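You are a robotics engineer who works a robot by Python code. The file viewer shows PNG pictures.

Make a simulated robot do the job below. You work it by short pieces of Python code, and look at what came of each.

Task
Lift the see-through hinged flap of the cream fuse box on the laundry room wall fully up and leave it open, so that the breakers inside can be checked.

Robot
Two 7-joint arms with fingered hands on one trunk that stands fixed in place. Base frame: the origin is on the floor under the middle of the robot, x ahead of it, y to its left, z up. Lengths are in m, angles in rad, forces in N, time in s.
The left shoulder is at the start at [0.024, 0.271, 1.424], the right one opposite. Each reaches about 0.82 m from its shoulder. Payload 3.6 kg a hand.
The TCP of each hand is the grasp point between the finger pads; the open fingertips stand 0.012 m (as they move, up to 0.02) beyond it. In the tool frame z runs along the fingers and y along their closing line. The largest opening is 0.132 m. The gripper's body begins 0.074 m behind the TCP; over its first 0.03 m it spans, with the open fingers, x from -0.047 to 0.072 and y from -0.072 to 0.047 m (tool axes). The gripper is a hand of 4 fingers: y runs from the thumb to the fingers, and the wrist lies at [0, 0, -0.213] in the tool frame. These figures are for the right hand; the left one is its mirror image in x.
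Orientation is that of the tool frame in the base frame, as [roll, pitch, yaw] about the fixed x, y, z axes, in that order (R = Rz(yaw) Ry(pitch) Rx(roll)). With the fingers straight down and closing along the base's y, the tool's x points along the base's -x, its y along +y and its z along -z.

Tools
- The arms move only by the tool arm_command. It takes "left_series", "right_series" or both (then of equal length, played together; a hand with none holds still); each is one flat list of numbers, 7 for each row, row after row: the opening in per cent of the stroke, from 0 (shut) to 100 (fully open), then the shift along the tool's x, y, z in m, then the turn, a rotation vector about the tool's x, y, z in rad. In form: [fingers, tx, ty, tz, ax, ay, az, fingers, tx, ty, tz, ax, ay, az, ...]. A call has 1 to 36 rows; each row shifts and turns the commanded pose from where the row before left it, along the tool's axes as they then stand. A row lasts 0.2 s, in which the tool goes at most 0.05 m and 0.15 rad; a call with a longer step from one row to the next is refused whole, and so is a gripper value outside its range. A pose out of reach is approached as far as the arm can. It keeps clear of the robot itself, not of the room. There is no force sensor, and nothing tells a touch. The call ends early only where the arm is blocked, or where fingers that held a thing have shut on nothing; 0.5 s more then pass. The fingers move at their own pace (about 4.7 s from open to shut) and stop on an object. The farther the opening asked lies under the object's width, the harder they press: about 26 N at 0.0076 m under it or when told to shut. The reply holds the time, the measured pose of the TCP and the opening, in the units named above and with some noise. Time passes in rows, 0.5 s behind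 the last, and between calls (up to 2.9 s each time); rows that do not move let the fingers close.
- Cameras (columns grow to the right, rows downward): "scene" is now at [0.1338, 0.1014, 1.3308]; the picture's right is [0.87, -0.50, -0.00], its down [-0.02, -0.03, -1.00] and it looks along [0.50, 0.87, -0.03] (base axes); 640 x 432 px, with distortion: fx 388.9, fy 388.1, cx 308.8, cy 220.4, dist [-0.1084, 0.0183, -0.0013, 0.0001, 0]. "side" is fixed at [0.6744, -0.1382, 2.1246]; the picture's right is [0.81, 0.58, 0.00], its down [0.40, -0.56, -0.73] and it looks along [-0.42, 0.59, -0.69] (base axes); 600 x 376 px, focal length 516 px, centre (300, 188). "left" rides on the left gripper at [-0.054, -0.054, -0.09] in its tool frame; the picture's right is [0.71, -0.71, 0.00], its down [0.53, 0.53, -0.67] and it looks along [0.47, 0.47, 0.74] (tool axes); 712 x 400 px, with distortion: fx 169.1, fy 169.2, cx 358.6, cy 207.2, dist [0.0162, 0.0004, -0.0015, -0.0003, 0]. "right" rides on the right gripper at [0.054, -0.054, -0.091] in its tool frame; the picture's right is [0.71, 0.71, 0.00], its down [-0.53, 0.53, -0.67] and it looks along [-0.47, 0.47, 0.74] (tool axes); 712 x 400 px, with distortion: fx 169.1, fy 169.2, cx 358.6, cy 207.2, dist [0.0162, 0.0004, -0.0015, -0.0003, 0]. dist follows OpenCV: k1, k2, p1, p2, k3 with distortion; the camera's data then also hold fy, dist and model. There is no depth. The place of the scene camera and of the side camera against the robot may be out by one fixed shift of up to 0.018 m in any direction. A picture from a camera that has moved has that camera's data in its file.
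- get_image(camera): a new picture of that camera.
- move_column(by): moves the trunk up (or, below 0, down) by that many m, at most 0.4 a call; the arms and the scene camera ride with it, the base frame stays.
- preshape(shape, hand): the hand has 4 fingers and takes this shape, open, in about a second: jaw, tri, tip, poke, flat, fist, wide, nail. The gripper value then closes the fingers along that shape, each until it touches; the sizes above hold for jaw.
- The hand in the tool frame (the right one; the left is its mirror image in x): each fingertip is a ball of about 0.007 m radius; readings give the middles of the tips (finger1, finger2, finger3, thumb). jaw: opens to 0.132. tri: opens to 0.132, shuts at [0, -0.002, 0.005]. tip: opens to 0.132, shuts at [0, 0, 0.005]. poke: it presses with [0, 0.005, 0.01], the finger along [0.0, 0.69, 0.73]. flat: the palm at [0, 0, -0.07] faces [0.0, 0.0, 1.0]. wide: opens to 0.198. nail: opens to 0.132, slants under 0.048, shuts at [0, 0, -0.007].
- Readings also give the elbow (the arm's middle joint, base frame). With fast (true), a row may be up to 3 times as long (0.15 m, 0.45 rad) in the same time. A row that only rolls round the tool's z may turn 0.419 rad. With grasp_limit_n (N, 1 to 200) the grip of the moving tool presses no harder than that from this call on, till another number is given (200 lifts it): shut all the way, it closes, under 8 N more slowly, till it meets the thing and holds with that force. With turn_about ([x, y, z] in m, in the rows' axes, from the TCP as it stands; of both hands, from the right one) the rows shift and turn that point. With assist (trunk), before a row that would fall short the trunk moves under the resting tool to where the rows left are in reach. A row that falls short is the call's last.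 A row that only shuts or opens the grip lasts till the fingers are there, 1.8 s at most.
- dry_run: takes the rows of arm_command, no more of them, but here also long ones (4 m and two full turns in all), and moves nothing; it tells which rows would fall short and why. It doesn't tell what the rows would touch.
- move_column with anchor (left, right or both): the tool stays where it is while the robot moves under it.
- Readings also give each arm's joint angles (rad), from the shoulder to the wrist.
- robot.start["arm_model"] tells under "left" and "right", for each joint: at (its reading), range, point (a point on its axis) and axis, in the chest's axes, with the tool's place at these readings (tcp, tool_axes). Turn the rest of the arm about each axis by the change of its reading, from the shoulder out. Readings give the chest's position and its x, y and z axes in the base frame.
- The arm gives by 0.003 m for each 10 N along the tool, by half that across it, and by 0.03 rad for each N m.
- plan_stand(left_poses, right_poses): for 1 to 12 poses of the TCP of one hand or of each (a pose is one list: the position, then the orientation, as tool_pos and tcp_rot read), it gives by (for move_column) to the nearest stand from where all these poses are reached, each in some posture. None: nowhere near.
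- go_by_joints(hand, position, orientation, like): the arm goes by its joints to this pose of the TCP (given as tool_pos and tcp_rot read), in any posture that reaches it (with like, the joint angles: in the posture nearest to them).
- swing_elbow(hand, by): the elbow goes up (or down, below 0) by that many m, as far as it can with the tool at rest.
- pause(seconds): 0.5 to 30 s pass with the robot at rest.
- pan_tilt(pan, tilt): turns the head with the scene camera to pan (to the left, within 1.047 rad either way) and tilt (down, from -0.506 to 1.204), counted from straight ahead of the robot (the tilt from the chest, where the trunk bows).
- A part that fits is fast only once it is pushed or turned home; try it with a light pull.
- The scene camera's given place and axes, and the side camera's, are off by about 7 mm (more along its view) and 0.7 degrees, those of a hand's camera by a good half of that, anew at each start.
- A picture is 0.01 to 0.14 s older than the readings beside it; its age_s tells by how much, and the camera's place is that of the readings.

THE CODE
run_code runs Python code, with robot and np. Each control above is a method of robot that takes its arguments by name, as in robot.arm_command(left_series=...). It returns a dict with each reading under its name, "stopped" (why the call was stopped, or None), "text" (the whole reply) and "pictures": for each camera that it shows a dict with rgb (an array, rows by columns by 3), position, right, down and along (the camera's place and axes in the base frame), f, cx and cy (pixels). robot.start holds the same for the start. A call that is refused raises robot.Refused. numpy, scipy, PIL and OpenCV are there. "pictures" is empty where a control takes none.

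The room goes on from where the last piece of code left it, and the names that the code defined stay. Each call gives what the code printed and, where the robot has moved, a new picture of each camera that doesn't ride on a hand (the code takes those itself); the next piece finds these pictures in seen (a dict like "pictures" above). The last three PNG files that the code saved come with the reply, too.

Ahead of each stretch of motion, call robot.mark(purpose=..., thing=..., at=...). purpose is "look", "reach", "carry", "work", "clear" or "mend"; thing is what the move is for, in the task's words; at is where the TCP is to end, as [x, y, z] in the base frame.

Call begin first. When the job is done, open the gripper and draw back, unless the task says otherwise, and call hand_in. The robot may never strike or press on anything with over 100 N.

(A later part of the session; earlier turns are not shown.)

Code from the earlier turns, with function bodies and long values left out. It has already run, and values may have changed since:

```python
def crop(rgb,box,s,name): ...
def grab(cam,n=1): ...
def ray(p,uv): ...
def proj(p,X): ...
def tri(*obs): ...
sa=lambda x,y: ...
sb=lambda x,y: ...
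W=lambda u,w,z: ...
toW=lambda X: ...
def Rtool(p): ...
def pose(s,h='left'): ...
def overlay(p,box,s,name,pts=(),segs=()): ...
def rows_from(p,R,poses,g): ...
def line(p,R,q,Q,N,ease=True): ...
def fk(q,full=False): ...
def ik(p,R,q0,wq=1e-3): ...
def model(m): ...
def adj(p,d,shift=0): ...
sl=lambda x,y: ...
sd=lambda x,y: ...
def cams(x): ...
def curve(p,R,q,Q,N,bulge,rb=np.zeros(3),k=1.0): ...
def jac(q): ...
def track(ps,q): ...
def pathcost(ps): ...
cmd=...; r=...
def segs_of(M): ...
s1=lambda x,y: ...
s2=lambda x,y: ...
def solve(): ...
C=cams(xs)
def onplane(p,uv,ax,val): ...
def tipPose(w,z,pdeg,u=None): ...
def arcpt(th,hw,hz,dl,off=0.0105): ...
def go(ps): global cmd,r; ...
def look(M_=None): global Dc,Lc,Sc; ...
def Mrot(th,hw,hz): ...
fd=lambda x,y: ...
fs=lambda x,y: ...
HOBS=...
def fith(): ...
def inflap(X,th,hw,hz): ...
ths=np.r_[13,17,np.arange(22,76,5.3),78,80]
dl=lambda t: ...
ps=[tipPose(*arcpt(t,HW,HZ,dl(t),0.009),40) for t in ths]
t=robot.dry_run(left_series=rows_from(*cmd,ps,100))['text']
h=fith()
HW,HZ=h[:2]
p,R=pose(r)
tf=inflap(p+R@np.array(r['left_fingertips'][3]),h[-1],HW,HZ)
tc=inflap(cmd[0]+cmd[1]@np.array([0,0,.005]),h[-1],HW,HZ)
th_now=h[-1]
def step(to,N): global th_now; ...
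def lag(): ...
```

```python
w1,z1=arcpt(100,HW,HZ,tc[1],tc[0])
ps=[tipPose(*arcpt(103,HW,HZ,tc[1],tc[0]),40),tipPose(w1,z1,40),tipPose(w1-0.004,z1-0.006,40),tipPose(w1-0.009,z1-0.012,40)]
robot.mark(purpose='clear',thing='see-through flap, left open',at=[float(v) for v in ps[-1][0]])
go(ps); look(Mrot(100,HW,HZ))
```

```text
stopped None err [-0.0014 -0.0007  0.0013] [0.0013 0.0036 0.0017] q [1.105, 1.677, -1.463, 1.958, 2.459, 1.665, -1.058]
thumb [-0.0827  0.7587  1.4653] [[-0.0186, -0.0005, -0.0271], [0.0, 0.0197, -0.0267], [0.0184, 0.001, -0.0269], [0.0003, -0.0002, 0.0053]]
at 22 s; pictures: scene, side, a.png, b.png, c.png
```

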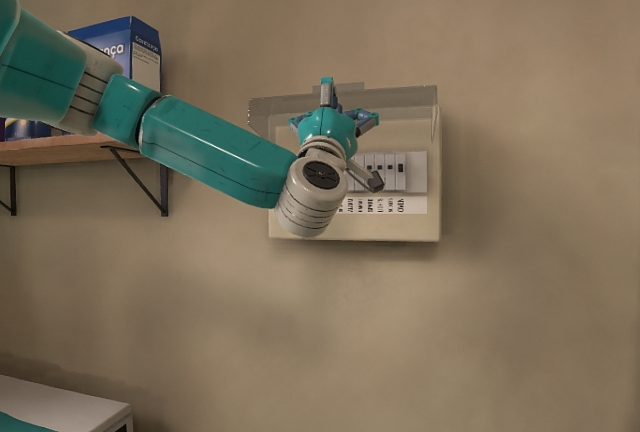

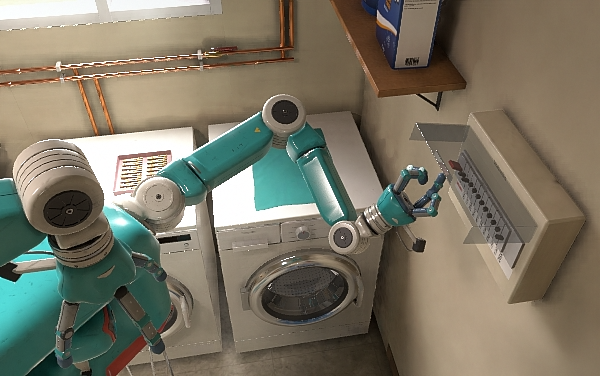

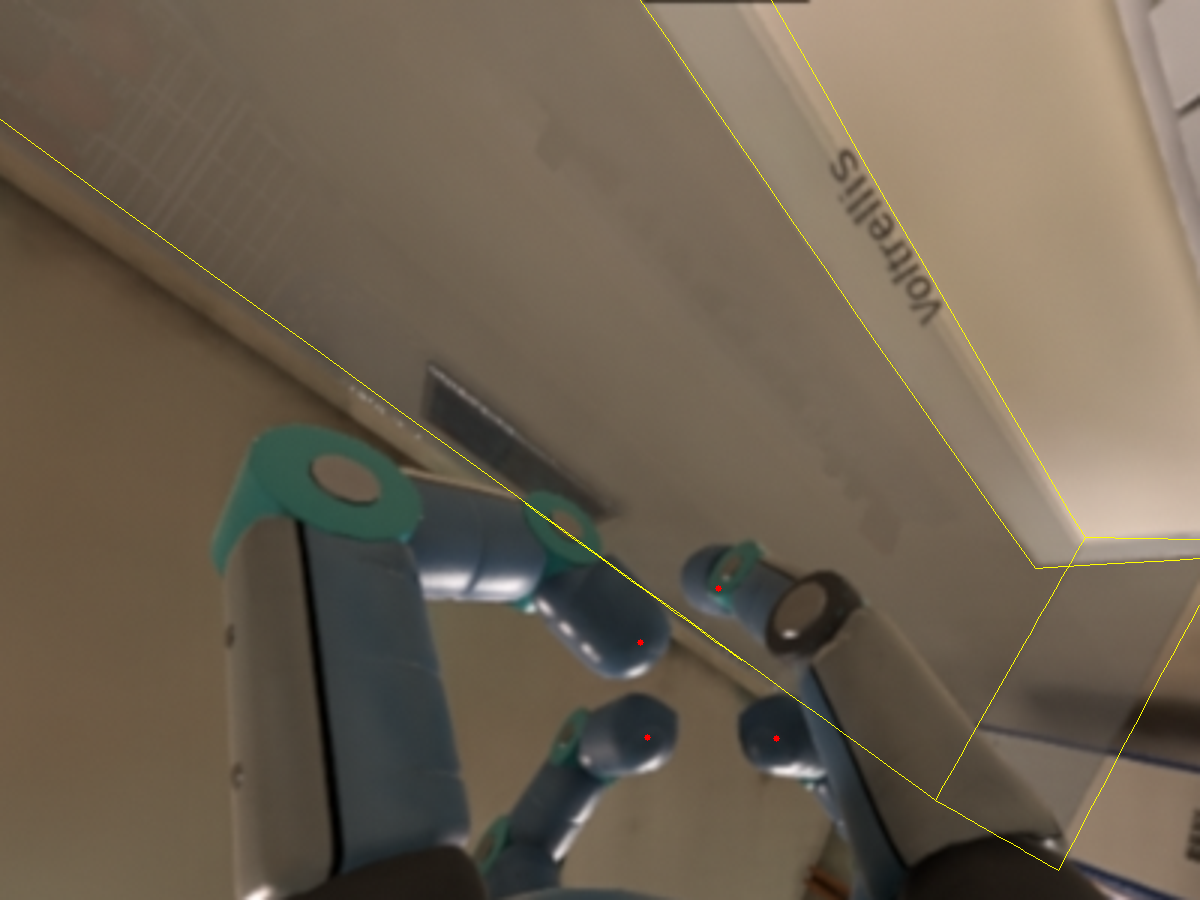

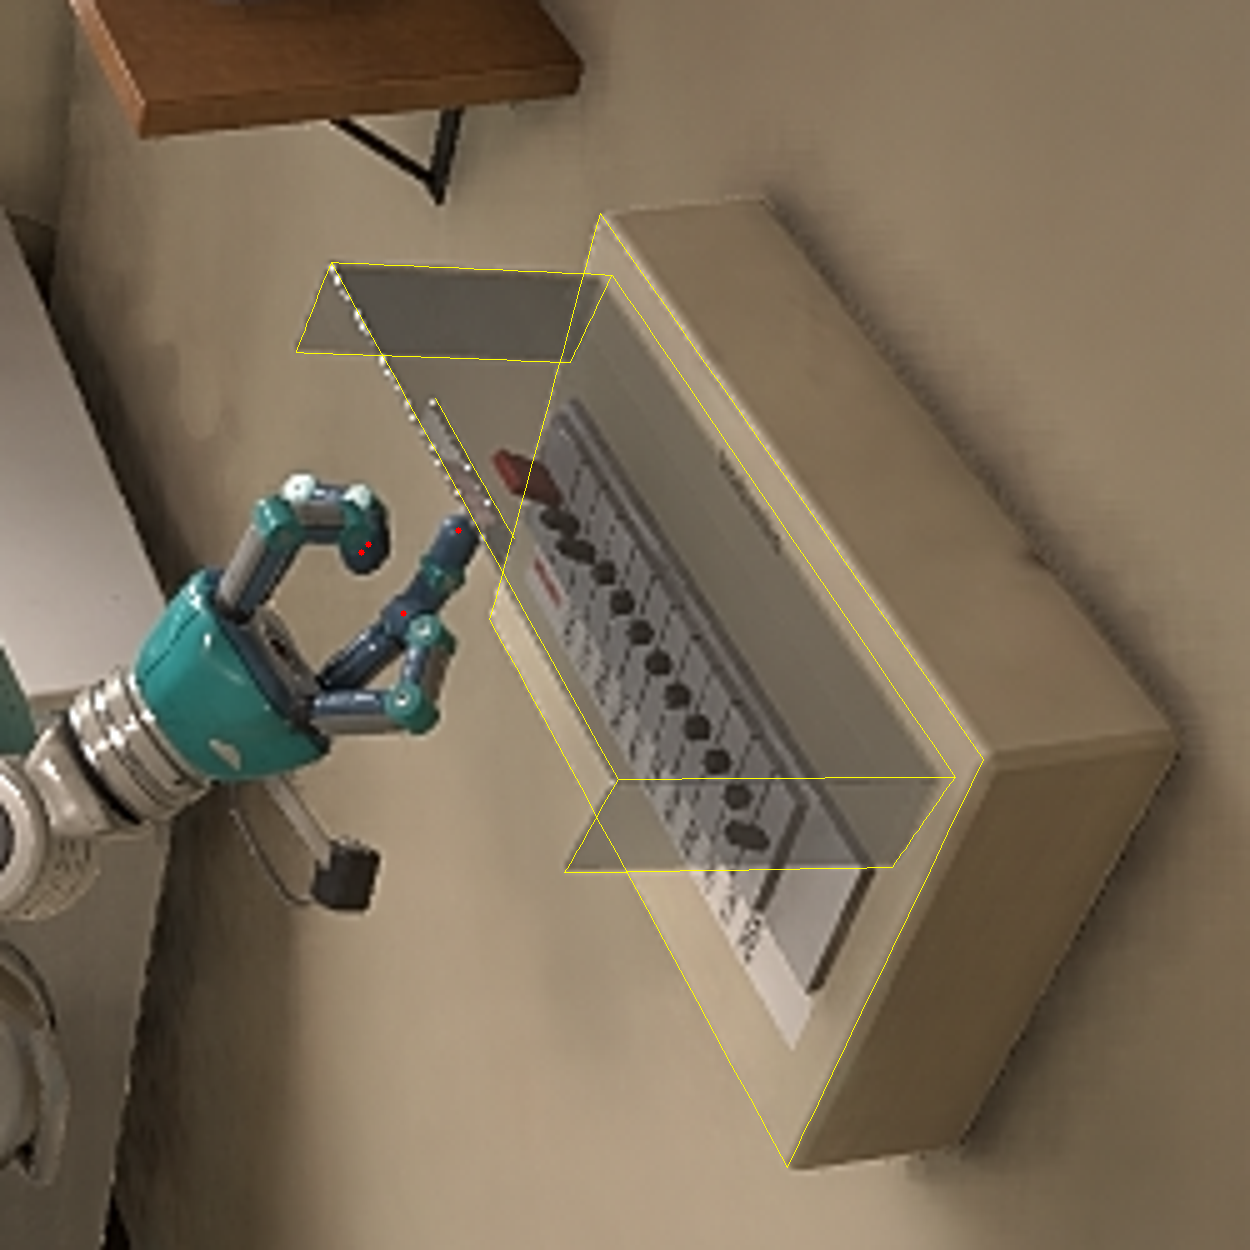

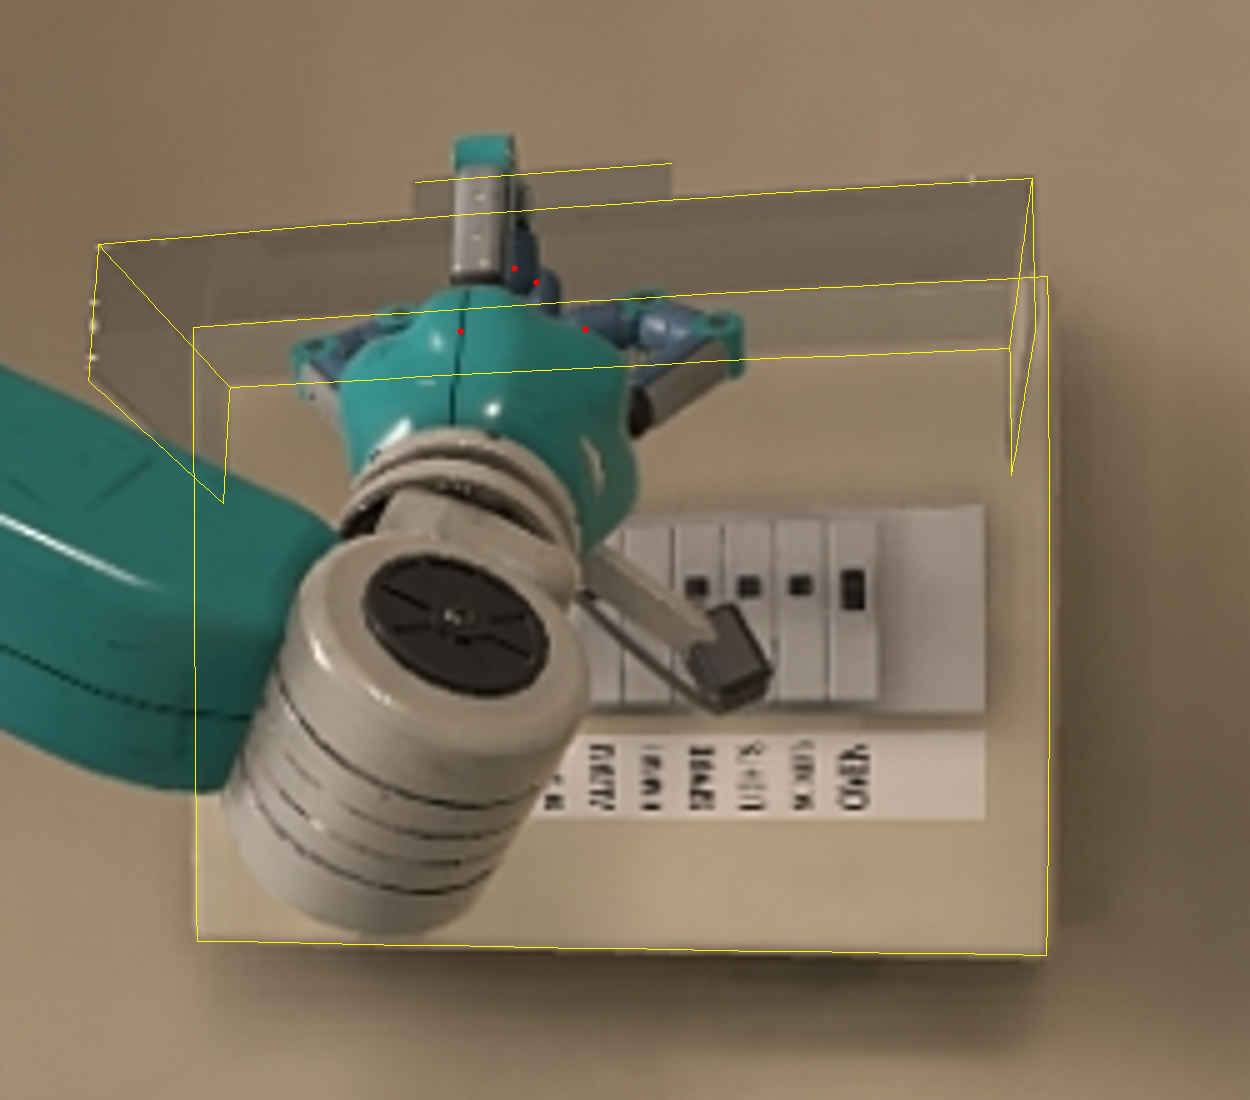

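```python
for tgt in (tipPose(0.67,1.27,35),tipPose(0.68,1.27,30),tipPose(0.70,1.27,25)):
    ps=line(*cmd,*tgt,9)
    t=robot.dry_run(left_series=rows_from(*cmd,ps,100))['text']; print(t)
    if t.startswith('every row'):
        robot.mark(purpose='clear',thing='see-through flap, left open',at=[float(v) for v in ps[-1][0]])
        go(ps); break
look(Mrot(100,HW,HZ))
overlay(Sc,(230,50,480,270),5,'a.png')
```

```text
every row is in reach
left fingertips at the last pose, as now bent (base frame): [[0.41, 0.499, 1.253], [0.389, 0.505, 1.269], [0.384, 0.526, 1.253], [0.416, 0.531, 1.271]]
stopped None err [-0.0019  0.0006  0.002 ] [ 0.0031  0.0004 -0.0009] q [0.531, 1.363, -1.276, 2.007, 2.14, 1.991, -1.117]
thumb [-0.0832  0.671   1.272 ] [[-0.0186, -0.0005, -0.0271], [0.0, 0.0197, -0.0267], [0.0184, 0.001, -0.0269], [0.0003, -0.0002, 0.0053]]
at 24 s; pictures: scene, side, b.png, c.png, a.png
```

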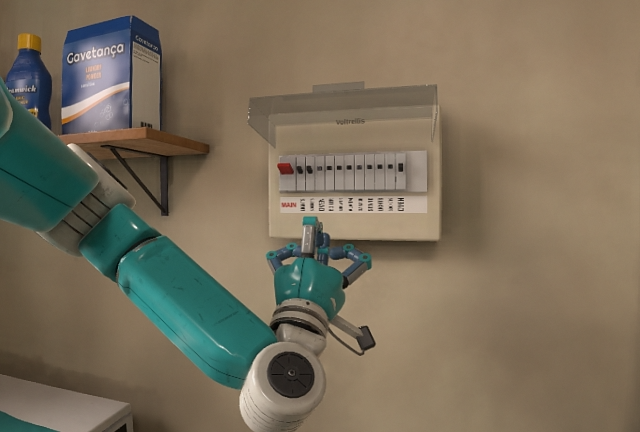

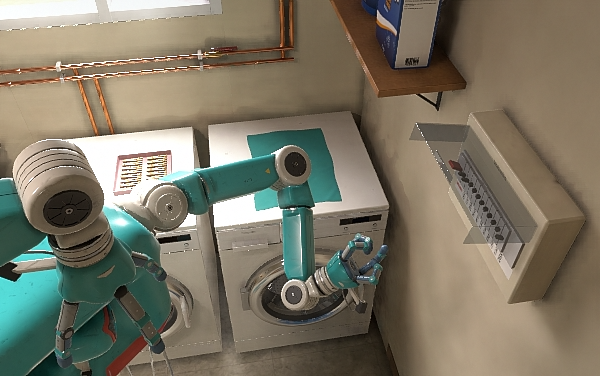

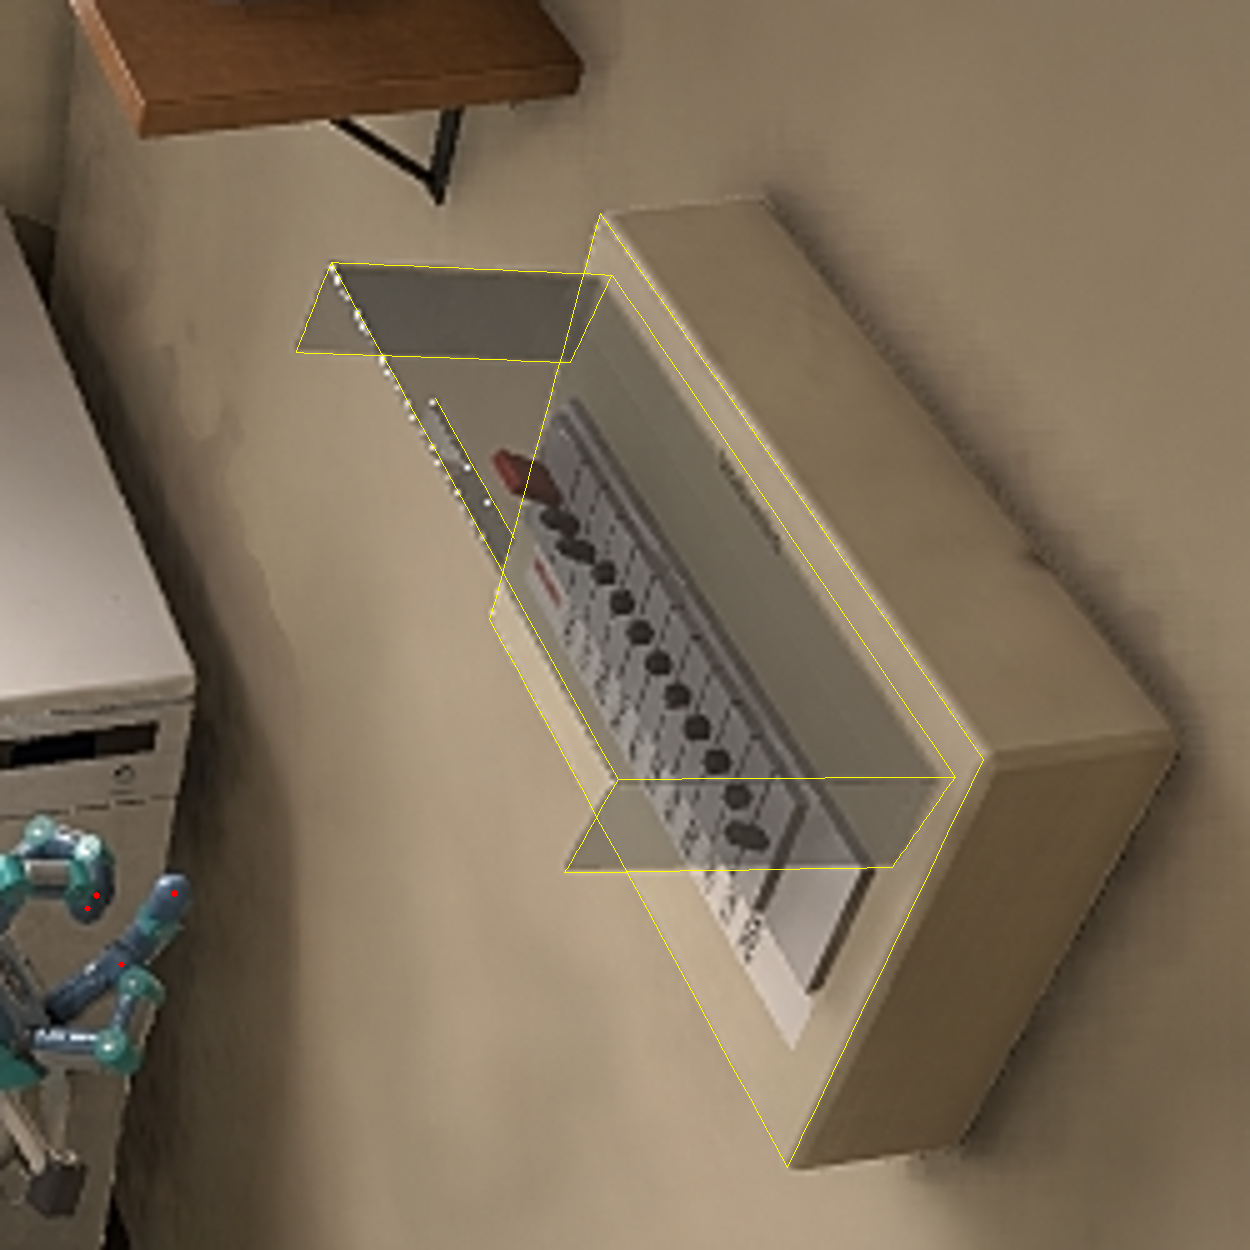

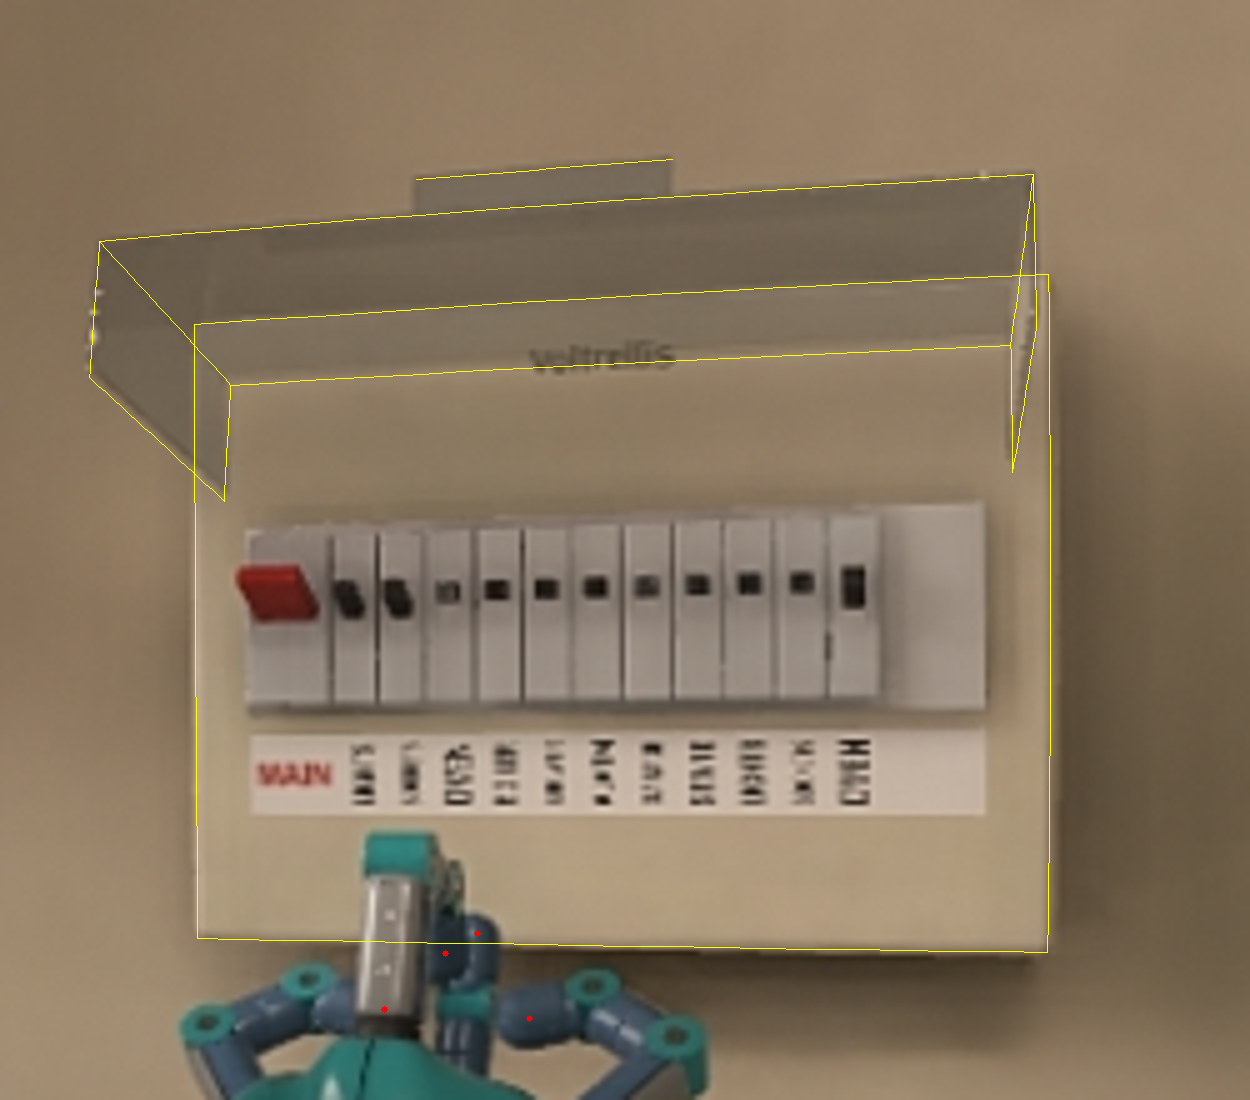

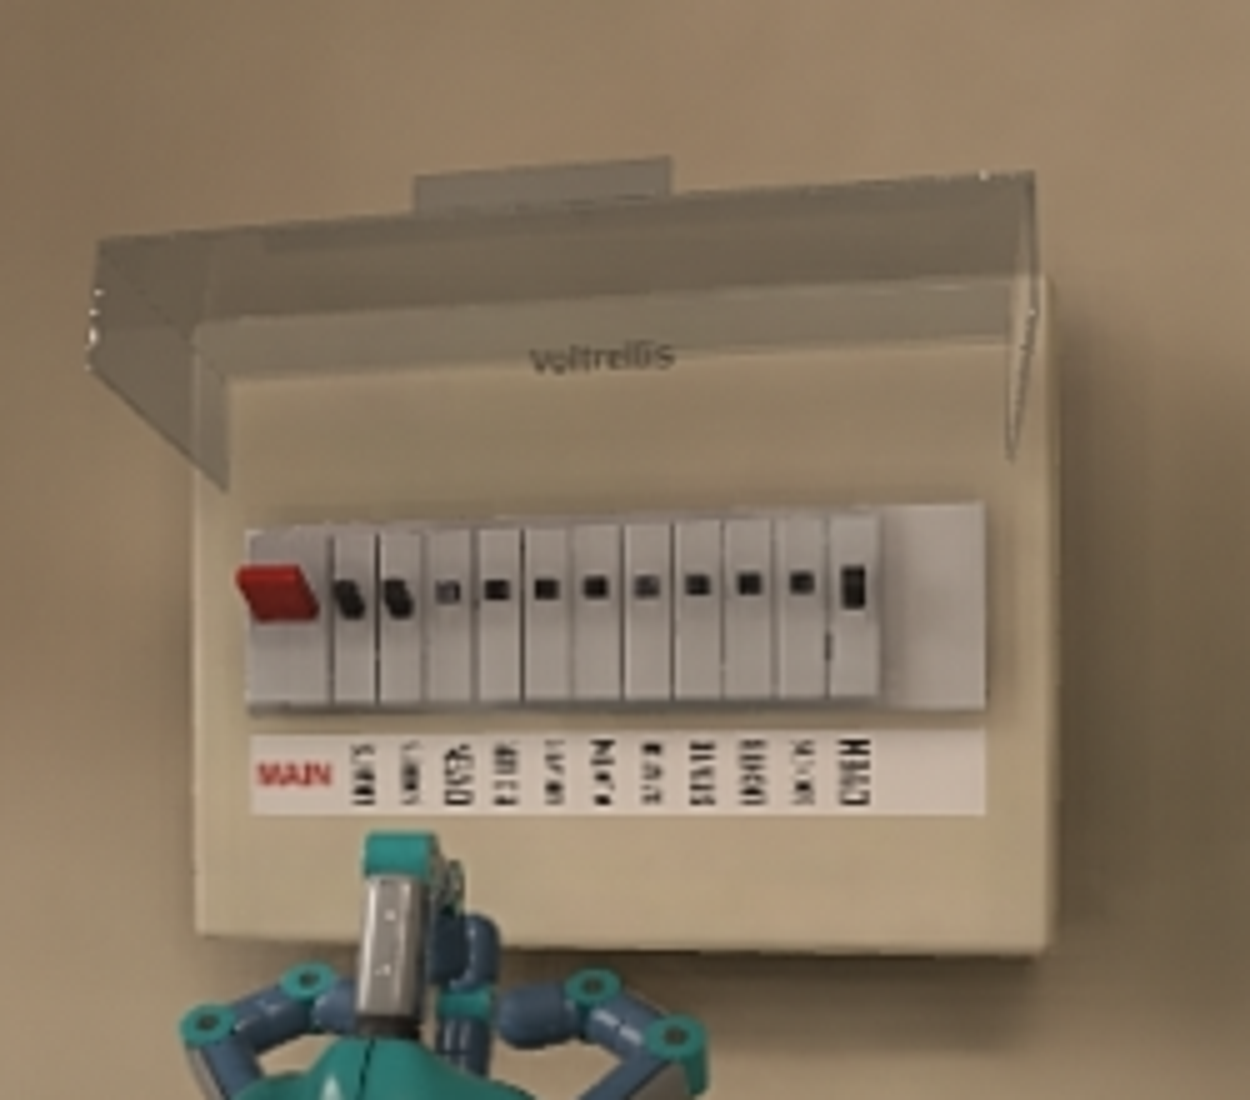

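```python
r=robot.preshape(shape='jaw',hand='left'); print(r['left_opening'],r['stopped'])
Dc=adj(grab('side',2),*C['side']); overlay(Dc,(350,70,600,320),4,'a.png',(),segs_of(Mrot(100,HW,HZ)))
```

```text
0.1321 None
at 25 s; pictures: scene, side, a.png
```

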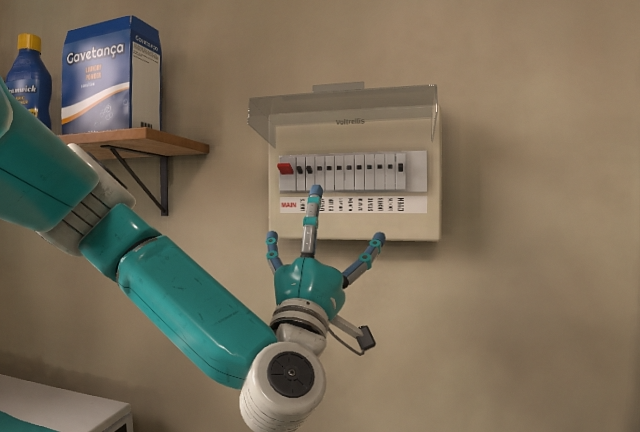

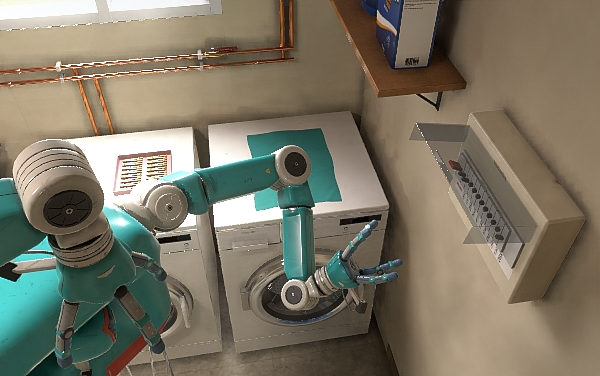

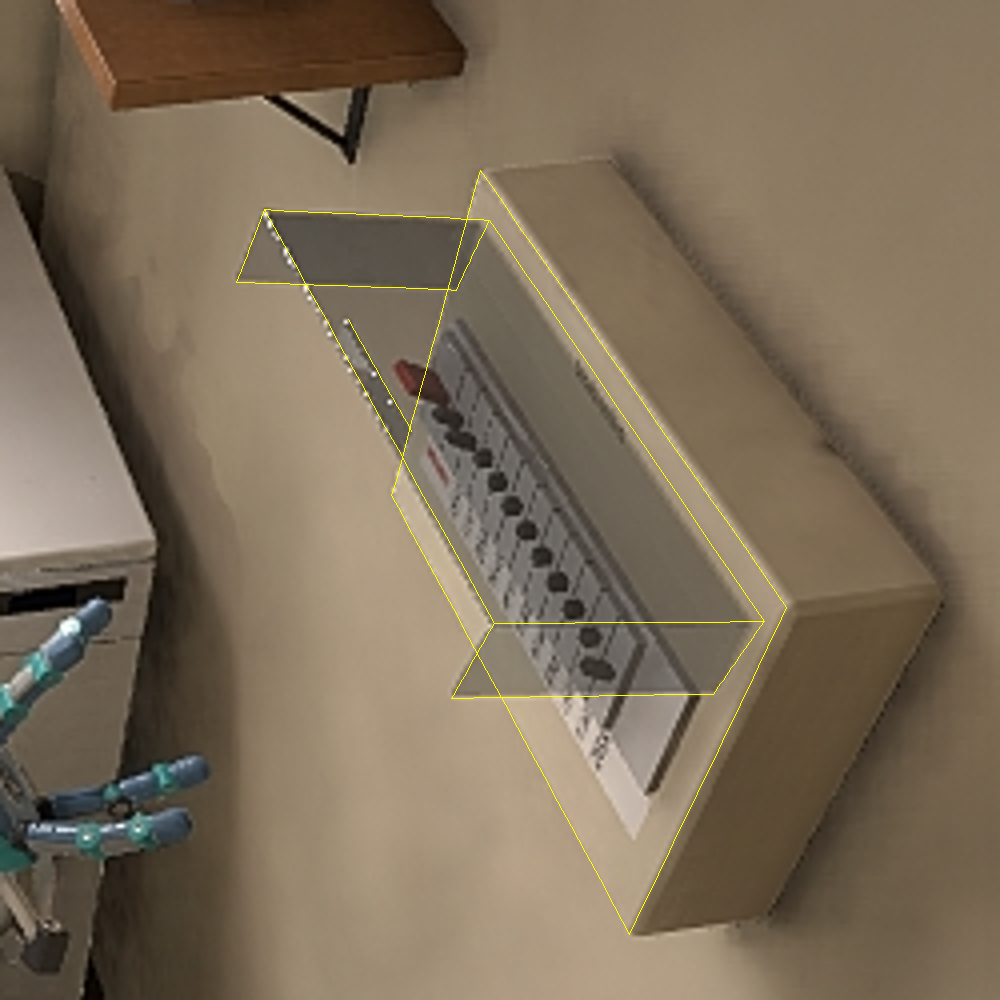

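Request:
hand_in()

```text
Handed in.
```

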